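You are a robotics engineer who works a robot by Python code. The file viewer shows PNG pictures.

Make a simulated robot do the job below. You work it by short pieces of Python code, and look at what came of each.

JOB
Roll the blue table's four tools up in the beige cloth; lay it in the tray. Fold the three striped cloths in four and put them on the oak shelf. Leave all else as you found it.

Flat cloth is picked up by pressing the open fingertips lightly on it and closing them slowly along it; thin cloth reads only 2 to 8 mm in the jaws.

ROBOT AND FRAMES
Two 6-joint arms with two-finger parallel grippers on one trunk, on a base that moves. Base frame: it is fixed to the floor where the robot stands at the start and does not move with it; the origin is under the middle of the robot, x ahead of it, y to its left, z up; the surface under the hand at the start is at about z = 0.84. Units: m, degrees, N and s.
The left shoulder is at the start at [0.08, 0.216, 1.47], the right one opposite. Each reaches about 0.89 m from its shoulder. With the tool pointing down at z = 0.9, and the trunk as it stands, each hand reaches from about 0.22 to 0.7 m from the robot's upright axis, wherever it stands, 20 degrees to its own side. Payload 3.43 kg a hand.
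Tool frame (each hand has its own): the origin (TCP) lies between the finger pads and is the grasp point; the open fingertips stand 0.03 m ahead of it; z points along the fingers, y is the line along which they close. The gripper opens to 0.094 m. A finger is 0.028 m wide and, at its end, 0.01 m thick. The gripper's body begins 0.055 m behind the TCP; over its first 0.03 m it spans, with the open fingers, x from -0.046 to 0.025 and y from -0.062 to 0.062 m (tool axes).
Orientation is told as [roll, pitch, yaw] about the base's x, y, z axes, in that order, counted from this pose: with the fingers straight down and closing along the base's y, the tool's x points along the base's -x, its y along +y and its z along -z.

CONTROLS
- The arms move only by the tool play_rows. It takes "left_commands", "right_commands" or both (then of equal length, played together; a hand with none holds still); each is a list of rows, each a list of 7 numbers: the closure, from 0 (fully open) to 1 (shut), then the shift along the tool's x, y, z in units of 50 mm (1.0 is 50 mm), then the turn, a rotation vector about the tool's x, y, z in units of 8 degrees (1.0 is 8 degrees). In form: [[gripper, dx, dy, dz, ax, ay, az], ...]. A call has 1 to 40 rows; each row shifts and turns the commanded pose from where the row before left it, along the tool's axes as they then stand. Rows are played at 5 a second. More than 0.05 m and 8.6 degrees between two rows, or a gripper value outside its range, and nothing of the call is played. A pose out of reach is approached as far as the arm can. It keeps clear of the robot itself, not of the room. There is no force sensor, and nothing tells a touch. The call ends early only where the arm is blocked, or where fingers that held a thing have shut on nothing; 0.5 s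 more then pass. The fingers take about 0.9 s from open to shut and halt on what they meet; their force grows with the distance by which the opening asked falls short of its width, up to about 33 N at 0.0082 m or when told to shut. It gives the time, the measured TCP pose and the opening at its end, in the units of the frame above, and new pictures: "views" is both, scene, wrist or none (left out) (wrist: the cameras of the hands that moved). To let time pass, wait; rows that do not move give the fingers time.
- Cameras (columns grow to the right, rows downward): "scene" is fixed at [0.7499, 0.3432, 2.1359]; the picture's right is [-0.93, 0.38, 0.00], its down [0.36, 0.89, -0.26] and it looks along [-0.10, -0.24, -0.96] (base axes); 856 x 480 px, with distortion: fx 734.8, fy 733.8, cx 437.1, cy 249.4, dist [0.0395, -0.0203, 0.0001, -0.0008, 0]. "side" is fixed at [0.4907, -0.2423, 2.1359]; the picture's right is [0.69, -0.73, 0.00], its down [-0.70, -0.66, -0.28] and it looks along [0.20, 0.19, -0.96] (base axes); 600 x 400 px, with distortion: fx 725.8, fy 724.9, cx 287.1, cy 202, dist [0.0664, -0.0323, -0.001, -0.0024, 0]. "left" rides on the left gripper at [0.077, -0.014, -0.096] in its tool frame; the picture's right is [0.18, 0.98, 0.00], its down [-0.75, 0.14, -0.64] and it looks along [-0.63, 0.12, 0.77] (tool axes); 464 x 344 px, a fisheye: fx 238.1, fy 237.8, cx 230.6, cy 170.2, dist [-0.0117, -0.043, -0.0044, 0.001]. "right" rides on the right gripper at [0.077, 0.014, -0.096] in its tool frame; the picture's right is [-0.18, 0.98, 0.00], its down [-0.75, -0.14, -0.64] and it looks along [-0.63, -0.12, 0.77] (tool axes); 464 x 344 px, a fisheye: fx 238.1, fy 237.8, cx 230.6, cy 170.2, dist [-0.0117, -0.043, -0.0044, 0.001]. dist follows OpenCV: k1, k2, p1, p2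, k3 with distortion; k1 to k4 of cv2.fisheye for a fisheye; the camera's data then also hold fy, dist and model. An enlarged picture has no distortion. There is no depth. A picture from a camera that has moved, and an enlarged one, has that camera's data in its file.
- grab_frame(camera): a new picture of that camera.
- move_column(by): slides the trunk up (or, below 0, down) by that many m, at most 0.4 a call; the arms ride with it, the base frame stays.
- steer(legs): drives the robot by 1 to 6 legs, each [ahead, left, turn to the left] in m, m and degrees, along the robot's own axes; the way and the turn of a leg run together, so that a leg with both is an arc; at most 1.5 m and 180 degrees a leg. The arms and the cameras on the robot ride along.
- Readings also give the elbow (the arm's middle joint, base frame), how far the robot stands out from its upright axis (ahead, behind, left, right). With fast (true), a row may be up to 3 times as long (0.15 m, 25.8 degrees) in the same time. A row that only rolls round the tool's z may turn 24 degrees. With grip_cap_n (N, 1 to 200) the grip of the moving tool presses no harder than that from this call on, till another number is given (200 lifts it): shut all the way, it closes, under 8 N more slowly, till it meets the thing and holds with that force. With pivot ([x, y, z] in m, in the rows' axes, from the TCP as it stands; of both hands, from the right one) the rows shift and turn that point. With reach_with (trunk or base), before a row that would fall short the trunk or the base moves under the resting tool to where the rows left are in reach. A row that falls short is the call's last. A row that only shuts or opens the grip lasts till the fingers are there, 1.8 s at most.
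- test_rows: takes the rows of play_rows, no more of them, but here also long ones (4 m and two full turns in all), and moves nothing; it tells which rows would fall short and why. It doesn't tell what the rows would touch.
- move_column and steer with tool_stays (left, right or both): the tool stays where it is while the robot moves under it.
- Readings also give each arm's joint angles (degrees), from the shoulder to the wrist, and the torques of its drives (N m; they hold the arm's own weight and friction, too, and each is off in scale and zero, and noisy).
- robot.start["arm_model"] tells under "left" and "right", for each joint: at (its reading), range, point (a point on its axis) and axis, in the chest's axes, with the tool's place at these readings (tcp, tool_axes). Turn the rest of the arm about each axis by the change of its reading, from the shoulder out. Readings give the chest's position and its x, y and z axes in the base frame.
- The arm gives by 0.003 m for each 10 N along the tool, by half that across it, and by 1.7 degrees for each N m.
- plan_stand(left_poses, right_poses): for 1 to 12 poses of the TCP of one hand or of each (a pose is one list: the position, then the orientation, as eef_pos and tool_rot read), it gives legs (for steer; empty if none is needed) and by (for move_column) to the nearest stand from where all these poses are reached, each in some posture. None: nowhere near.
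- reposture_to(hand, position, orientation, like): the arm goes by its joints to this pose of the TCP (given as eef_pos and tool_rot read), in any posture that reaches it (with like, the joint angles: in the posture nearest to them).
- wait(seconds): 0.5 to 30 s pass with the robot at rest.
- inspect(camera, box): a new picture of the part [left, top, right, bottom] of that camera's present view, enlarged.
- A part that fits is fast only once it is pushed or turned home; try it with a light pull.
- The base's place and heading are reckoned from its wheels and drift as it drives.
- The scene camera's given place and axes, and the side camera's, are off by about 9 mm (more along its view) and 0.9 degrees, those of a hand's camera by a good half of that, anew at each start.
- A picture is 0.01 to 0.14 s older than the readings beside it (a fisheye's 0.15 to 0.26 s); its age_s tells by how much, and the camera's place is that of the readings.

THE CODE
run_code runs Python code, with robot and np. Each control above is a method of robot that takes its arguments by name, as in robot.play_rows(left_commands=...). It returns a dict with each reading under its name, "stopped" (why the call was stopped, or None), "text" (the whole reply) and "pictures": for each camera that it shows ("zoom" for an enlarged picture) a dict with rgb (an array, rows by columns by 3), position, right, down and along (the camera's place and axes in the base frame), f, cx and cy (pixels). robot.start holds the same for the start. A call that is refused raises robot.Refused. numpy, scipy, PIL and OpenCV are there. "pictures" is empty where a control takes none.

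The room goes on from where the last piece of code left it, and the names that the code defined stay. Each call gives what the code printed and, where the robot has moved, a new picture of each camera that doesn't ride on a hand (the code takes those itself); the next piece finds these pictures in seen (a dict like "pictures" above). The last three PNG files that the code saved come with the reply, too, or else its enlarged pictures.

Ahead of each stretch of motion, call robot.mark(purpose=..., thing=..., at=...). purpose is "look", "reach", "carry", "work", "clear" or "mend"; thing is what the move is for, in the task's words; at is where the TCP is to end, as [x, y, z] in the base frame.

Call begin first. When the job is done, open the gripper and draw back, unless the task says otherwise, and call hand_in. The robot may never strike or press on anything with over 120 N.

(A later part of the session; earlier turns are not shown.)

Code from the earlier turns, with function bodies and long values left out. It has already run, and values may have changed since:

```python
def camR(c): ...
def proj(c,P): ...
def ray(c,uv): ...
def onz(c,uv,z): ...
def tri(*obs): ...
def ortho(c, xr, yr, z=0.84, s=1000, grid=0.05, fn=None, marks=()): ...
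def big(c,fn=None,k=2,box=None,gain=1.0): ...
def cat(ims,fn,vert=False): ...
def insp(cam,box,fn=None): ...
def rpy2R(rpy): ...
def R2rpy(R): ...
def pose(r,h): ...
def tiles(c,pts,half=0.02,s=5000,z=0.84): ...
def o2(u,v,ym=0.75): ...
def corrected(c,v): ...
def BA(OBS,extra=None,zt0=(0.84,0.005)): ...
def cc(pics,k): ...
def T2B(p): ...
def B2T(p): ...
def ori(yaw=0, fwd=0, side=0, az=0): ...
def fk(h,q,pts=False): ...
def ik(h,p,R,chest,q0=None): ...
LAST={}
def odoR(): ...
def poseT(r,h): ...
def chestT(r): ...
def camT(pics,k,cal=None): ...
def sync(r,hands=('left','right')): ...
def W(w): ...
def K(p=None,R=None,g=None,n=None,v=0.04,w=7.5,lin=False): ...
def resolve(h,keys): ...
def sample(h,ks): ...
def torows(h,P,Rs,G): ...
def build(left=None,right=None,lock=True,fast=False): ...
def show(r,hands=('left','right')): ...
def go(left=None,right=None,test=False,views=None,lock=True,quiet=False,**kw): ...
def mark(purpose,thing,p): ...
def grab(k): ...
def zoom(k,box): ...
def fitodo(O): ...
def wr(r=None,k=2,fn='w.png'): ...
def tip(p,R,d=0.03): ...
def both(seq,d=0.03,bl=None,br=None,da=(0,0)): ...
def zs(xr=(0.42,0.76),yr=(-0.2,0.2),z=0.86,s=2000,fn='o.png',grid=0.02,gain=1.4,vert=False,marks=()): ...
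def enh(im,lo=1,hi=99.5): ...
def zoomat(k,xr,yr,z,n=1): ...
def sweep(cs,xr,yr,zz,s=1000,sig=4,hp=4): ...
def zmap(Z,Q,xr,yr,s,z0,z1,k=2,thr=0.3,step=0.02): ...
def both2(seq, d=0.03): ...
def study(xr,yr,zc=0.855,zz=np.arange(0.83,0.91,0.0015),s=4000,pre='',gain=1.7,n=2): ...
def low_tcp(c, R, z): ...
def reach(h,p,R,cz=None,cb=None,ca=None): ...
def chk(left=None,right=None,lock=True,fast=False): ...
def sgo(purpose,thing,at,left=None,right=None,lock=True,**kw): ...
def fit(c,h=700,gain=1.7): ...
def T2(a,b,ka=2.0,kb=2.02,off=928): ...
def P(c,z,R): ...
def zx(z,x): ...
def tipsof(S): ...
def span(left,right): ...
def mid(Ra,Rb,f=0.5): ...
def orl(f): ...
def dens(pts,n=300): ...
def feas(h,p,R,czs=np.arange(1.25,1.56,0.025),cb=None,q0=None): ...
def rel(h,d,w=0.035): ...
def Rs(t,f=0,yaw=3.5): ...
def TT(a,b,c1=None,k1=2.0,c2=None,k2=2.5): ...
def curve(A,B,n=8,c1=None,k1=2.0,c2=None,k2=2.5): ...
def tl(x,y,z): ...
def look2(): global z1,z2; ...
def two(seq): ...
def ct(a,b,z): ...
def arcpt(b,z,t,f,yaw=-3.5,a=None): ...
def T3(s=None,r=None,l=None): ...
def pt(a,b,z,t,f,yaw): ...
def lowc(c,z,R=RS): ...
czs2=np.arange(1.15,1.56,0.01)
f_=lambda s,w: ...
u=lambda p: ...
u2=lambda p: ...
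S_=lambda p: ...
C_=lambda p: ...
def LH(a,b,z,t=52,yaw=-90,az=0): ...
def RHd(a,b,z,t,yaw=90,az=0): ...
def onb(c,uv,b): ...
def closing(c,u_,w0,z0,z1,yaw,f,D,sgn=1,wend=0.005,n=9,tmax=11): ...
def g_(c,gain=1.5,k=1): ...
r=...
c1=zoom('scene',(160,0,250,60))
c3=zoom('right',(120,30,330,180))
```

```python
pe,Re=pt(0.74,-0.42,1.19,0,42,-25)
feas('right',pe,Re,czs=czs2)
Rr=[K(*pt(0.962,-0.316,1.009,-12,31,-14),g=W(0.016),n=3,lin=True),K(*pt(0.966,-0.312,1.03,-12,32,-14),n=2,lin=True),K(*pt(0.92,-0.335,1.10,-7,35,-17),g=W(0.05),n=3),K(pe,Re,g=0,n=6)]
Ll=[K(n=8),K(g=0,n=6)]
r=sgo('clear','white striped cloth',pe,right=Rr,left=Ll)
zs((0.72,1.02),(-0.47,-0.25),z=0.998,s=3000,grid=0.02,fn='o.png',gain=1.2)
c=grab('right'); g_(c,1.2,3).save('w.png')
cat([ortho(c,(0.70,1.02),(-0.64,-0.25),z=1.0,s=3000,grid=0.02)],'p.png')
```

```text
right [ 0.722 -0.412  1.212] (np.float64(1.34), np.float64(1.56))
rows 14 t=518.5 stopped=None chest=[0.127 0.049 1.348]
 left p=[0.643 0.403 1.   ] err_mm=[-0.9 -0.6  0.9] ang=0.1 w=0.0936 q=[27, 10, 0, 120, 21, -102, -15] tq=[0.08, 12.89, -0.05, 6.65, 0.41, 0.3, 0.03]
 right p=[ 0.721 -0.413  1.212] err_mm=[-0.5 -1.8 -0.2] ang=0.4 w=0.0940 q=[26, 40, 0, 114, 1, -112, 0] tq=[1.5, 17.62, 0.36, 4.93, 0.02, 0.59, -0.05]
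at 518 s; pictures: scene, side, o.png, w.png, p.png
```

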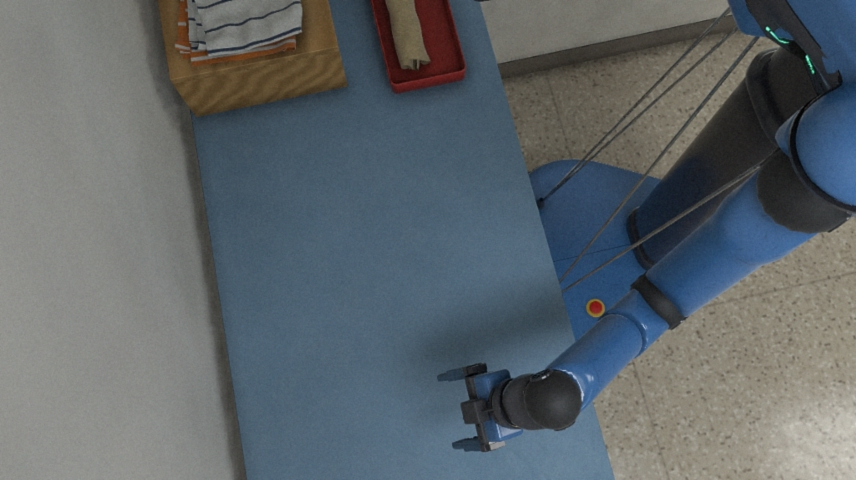

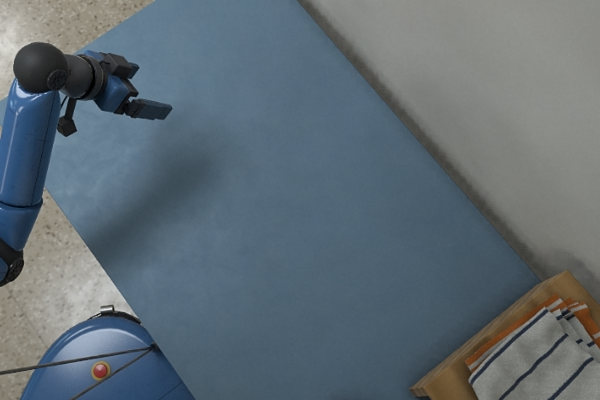

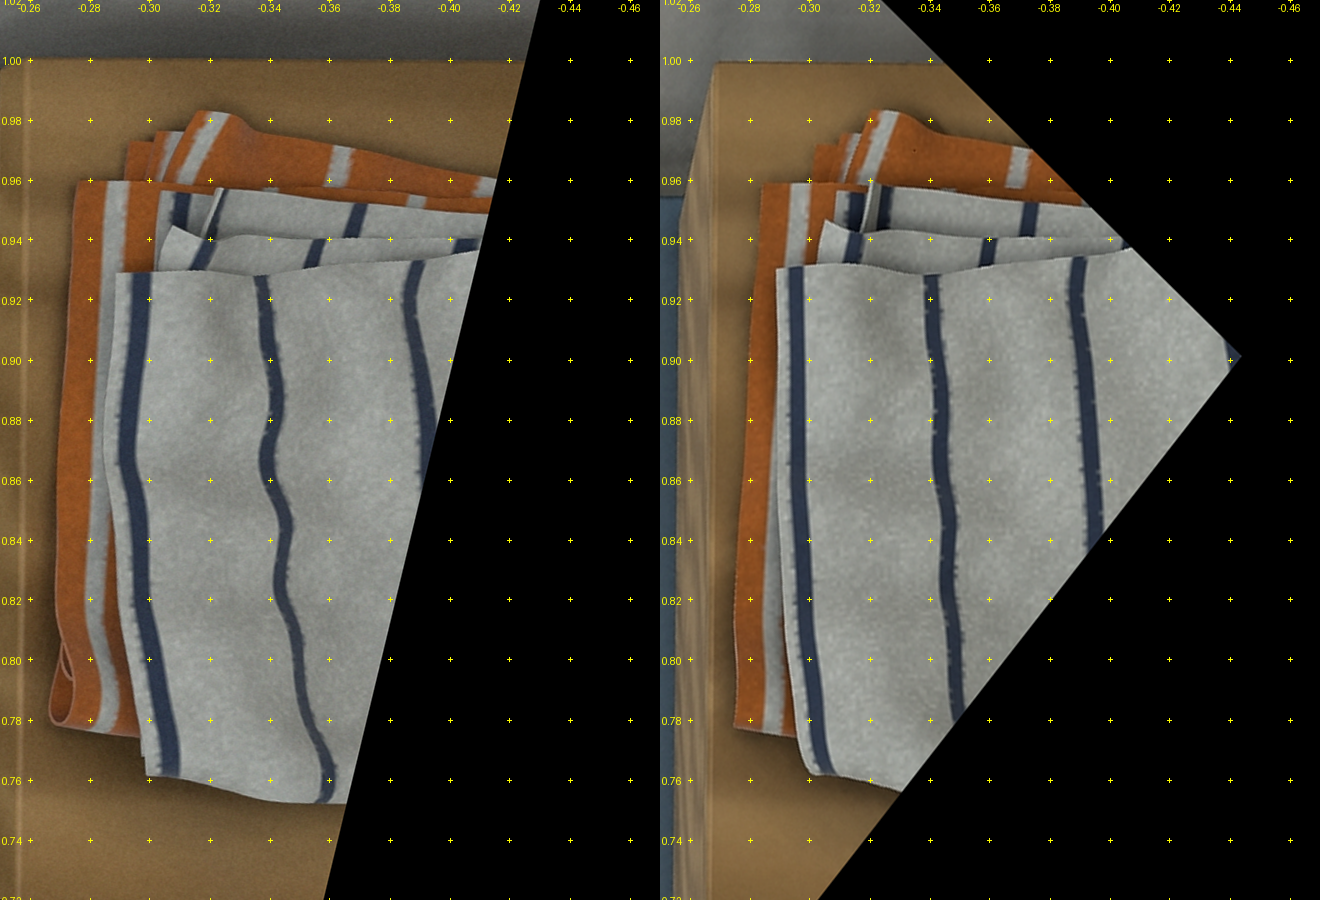

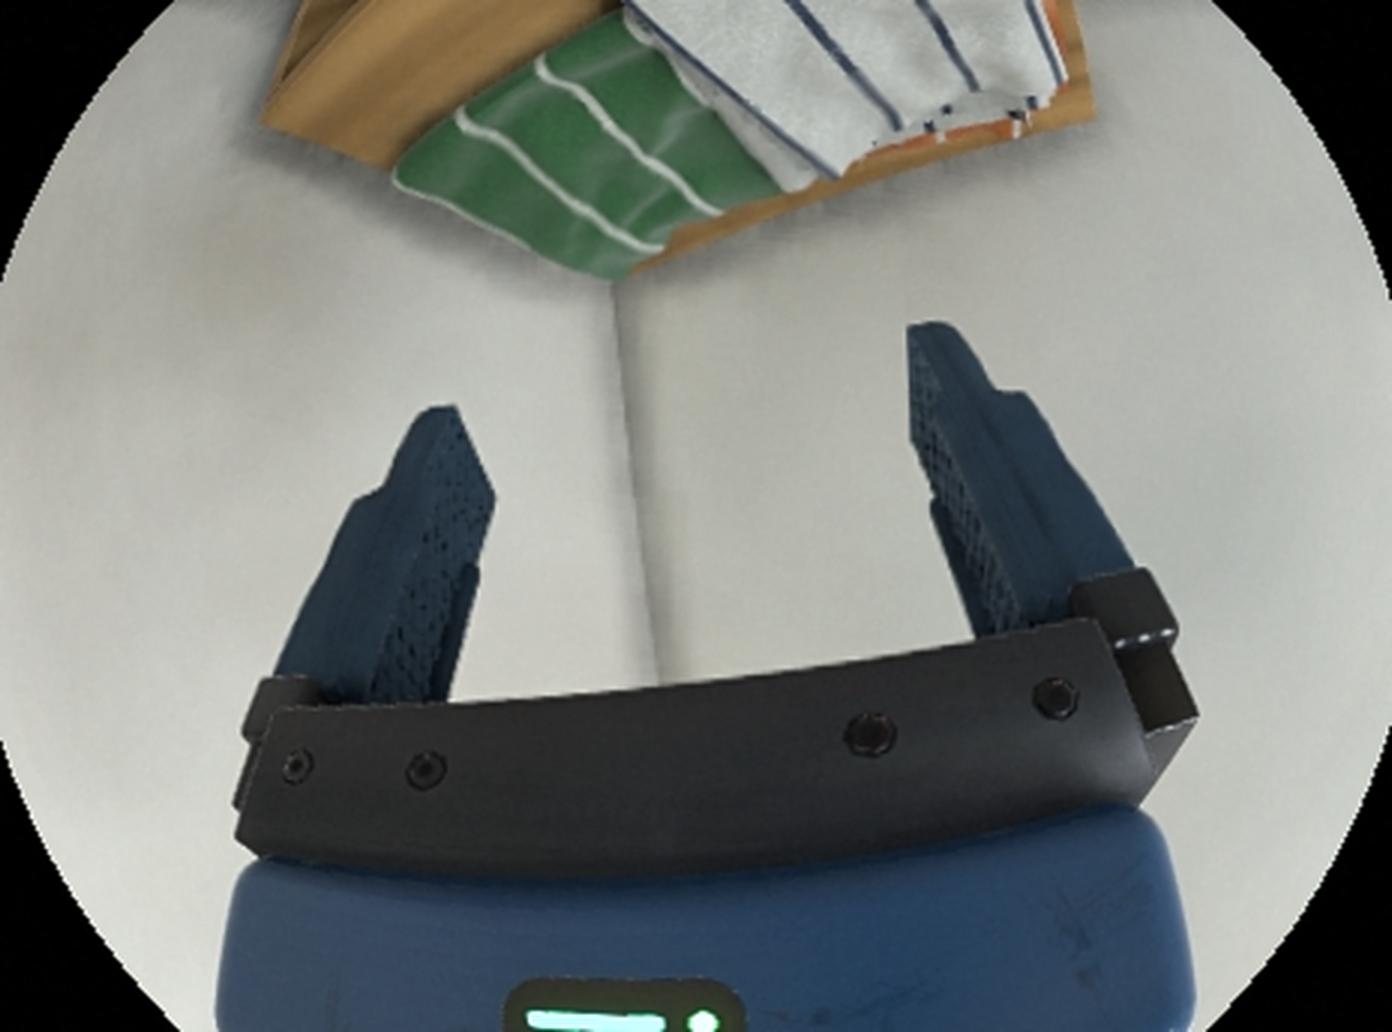

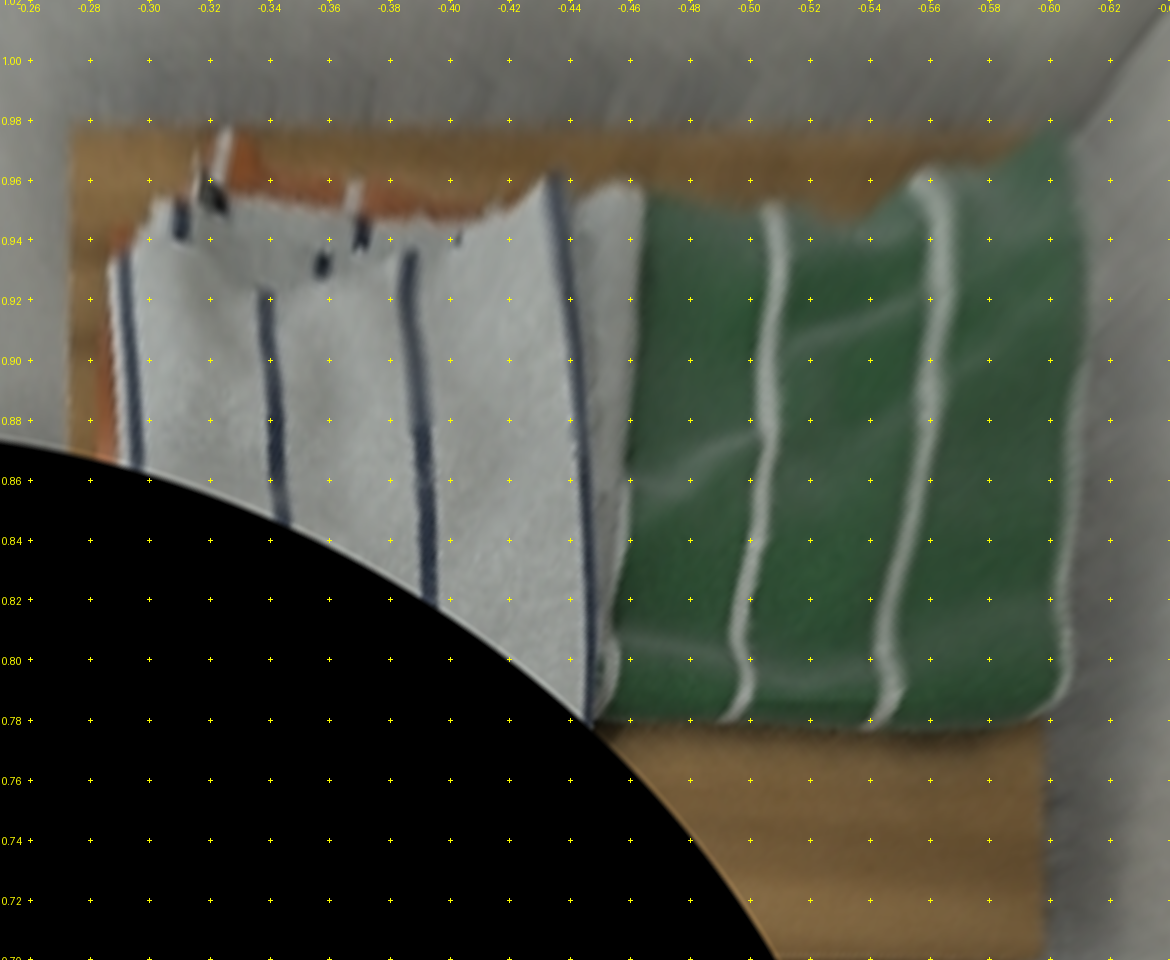

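```python
c1=zoom('scene',(350,0,500,100)); c2=zoom('scene',(150,0,350,120)); c3=zoom('right',(80,0,380,130))
g_(c1,1.6,1.5).save('a.png'); g_(c2,1.5,1.5).save('b.png'); g_(c3,1.2,2).save('c.png')
print(LAST['r']['text'])
```

```text
clock: 518.5
left_eef_pos: [0.695, 0.2947, 1.0004]
left_tool_rot: [-9.3, -31.8, -4.5]
left_width: 0.0936
left_joint angles: [26.6, 9.8, 0.0, 120.2, 20.6, -102.4, -15.0]
left_joint torques: [0.08, 12.89, -0.05, 6.65, 0.41, 0.3, 0.03]
left_elbow: [0.336, 0.257, 0.997]
right_eef_pos: [0.6429, -0.5239, 1.2121]
right_tool_rot: [0.3, -41.7, -34.2]
right_width: 0.094
right_joint angles: [25.8, 40.4, 0.0, 113.8, 1.0, -112.4, -0.3]
right_joint torques: [1.5, 17.62, 0.36, 4.93, 0.02, 0.59, -0.05]
right_elbow: [0.389, -0.349, 1.096]
left joints allow a turn about the tool's z of: [150.0, -180.0]
right joints allow a turn about the tool's z of: [170.0, -170.0]
trunk travel left (down, up): [-0.679, 0.161]
robot x, y, heading: [0.1254, 0.0282, -9.2]
stands out: [0.65, 0.39, 0.43, 0.52]
chest position: [0.1292, 0.0271, 1.3476]
chest axes: [[0.9871, -0.1601, 0.0002], [0.1601, 0.9871, 0.0003], [-0.0002, -0.0002, 1.0]]
at 518 s; pictures: a.png, b.png, c.png
```

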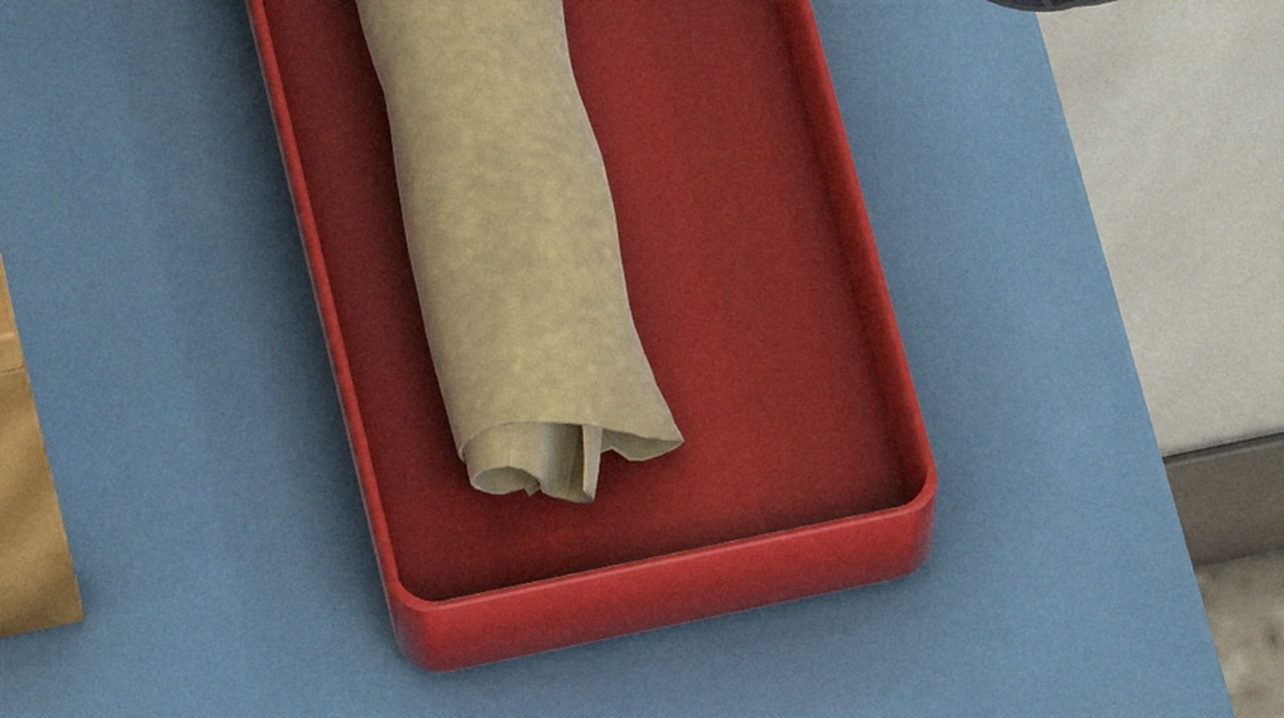

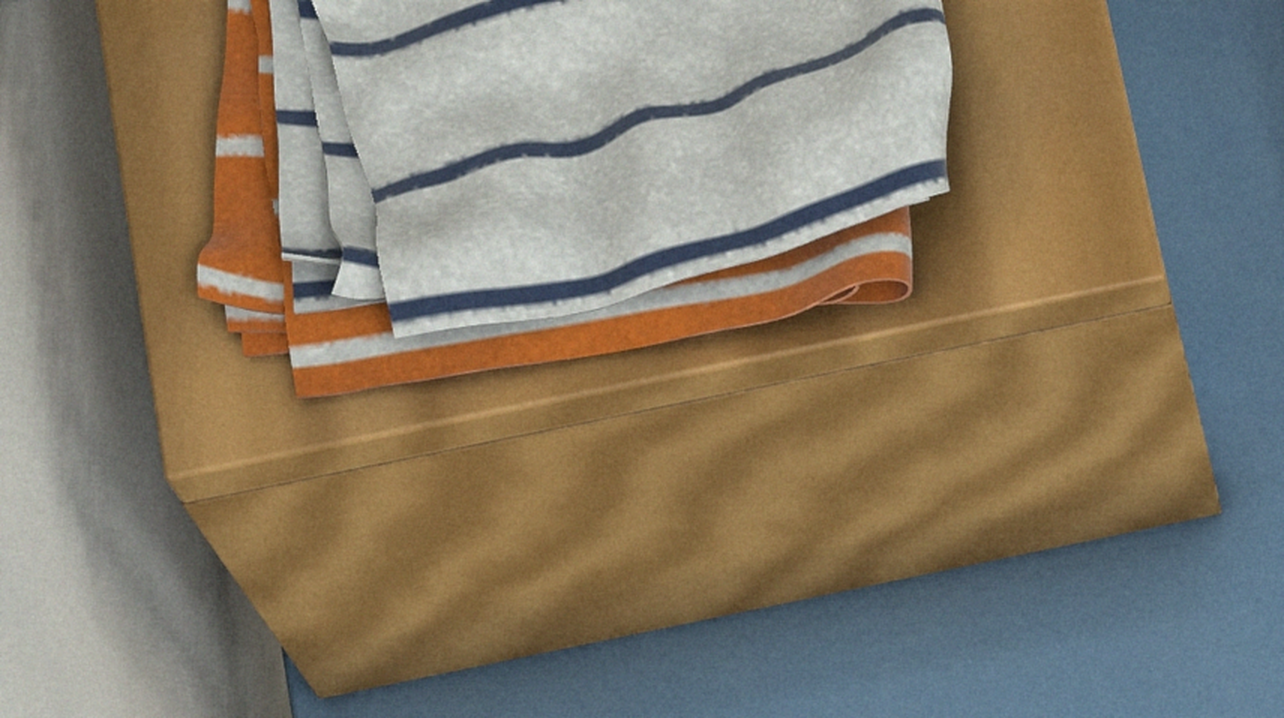

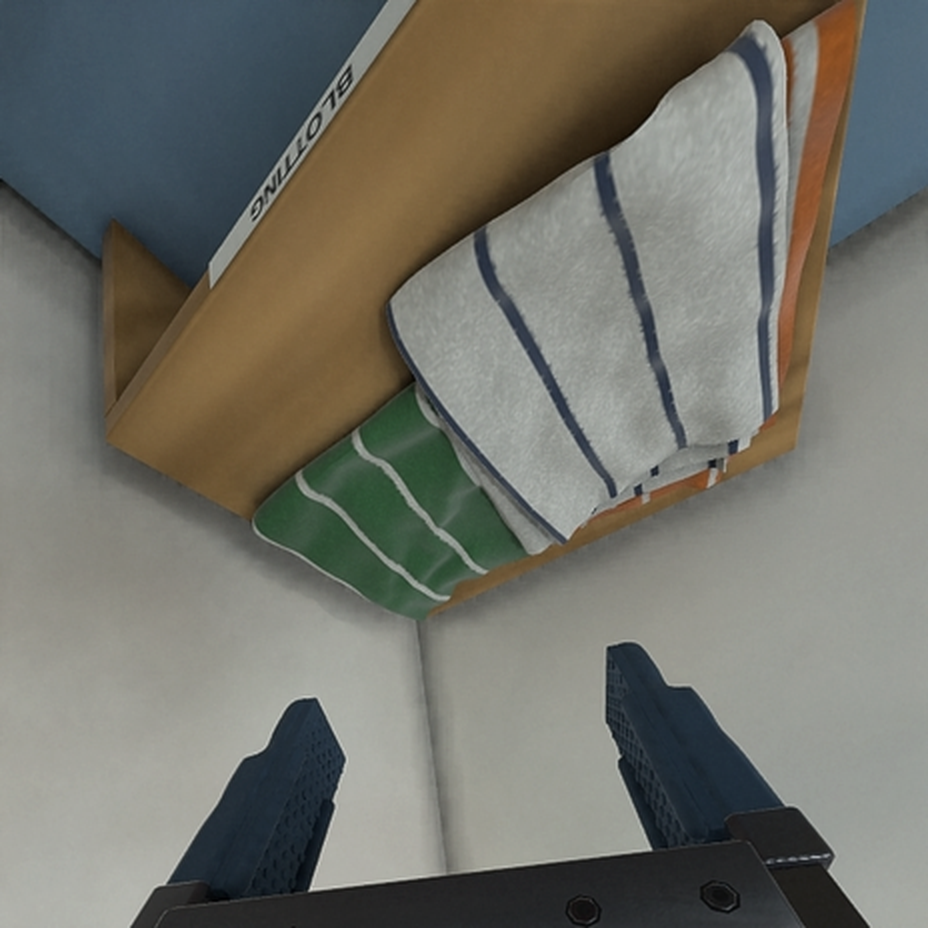

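Request:
hand_in()

```text
Handed in.
```

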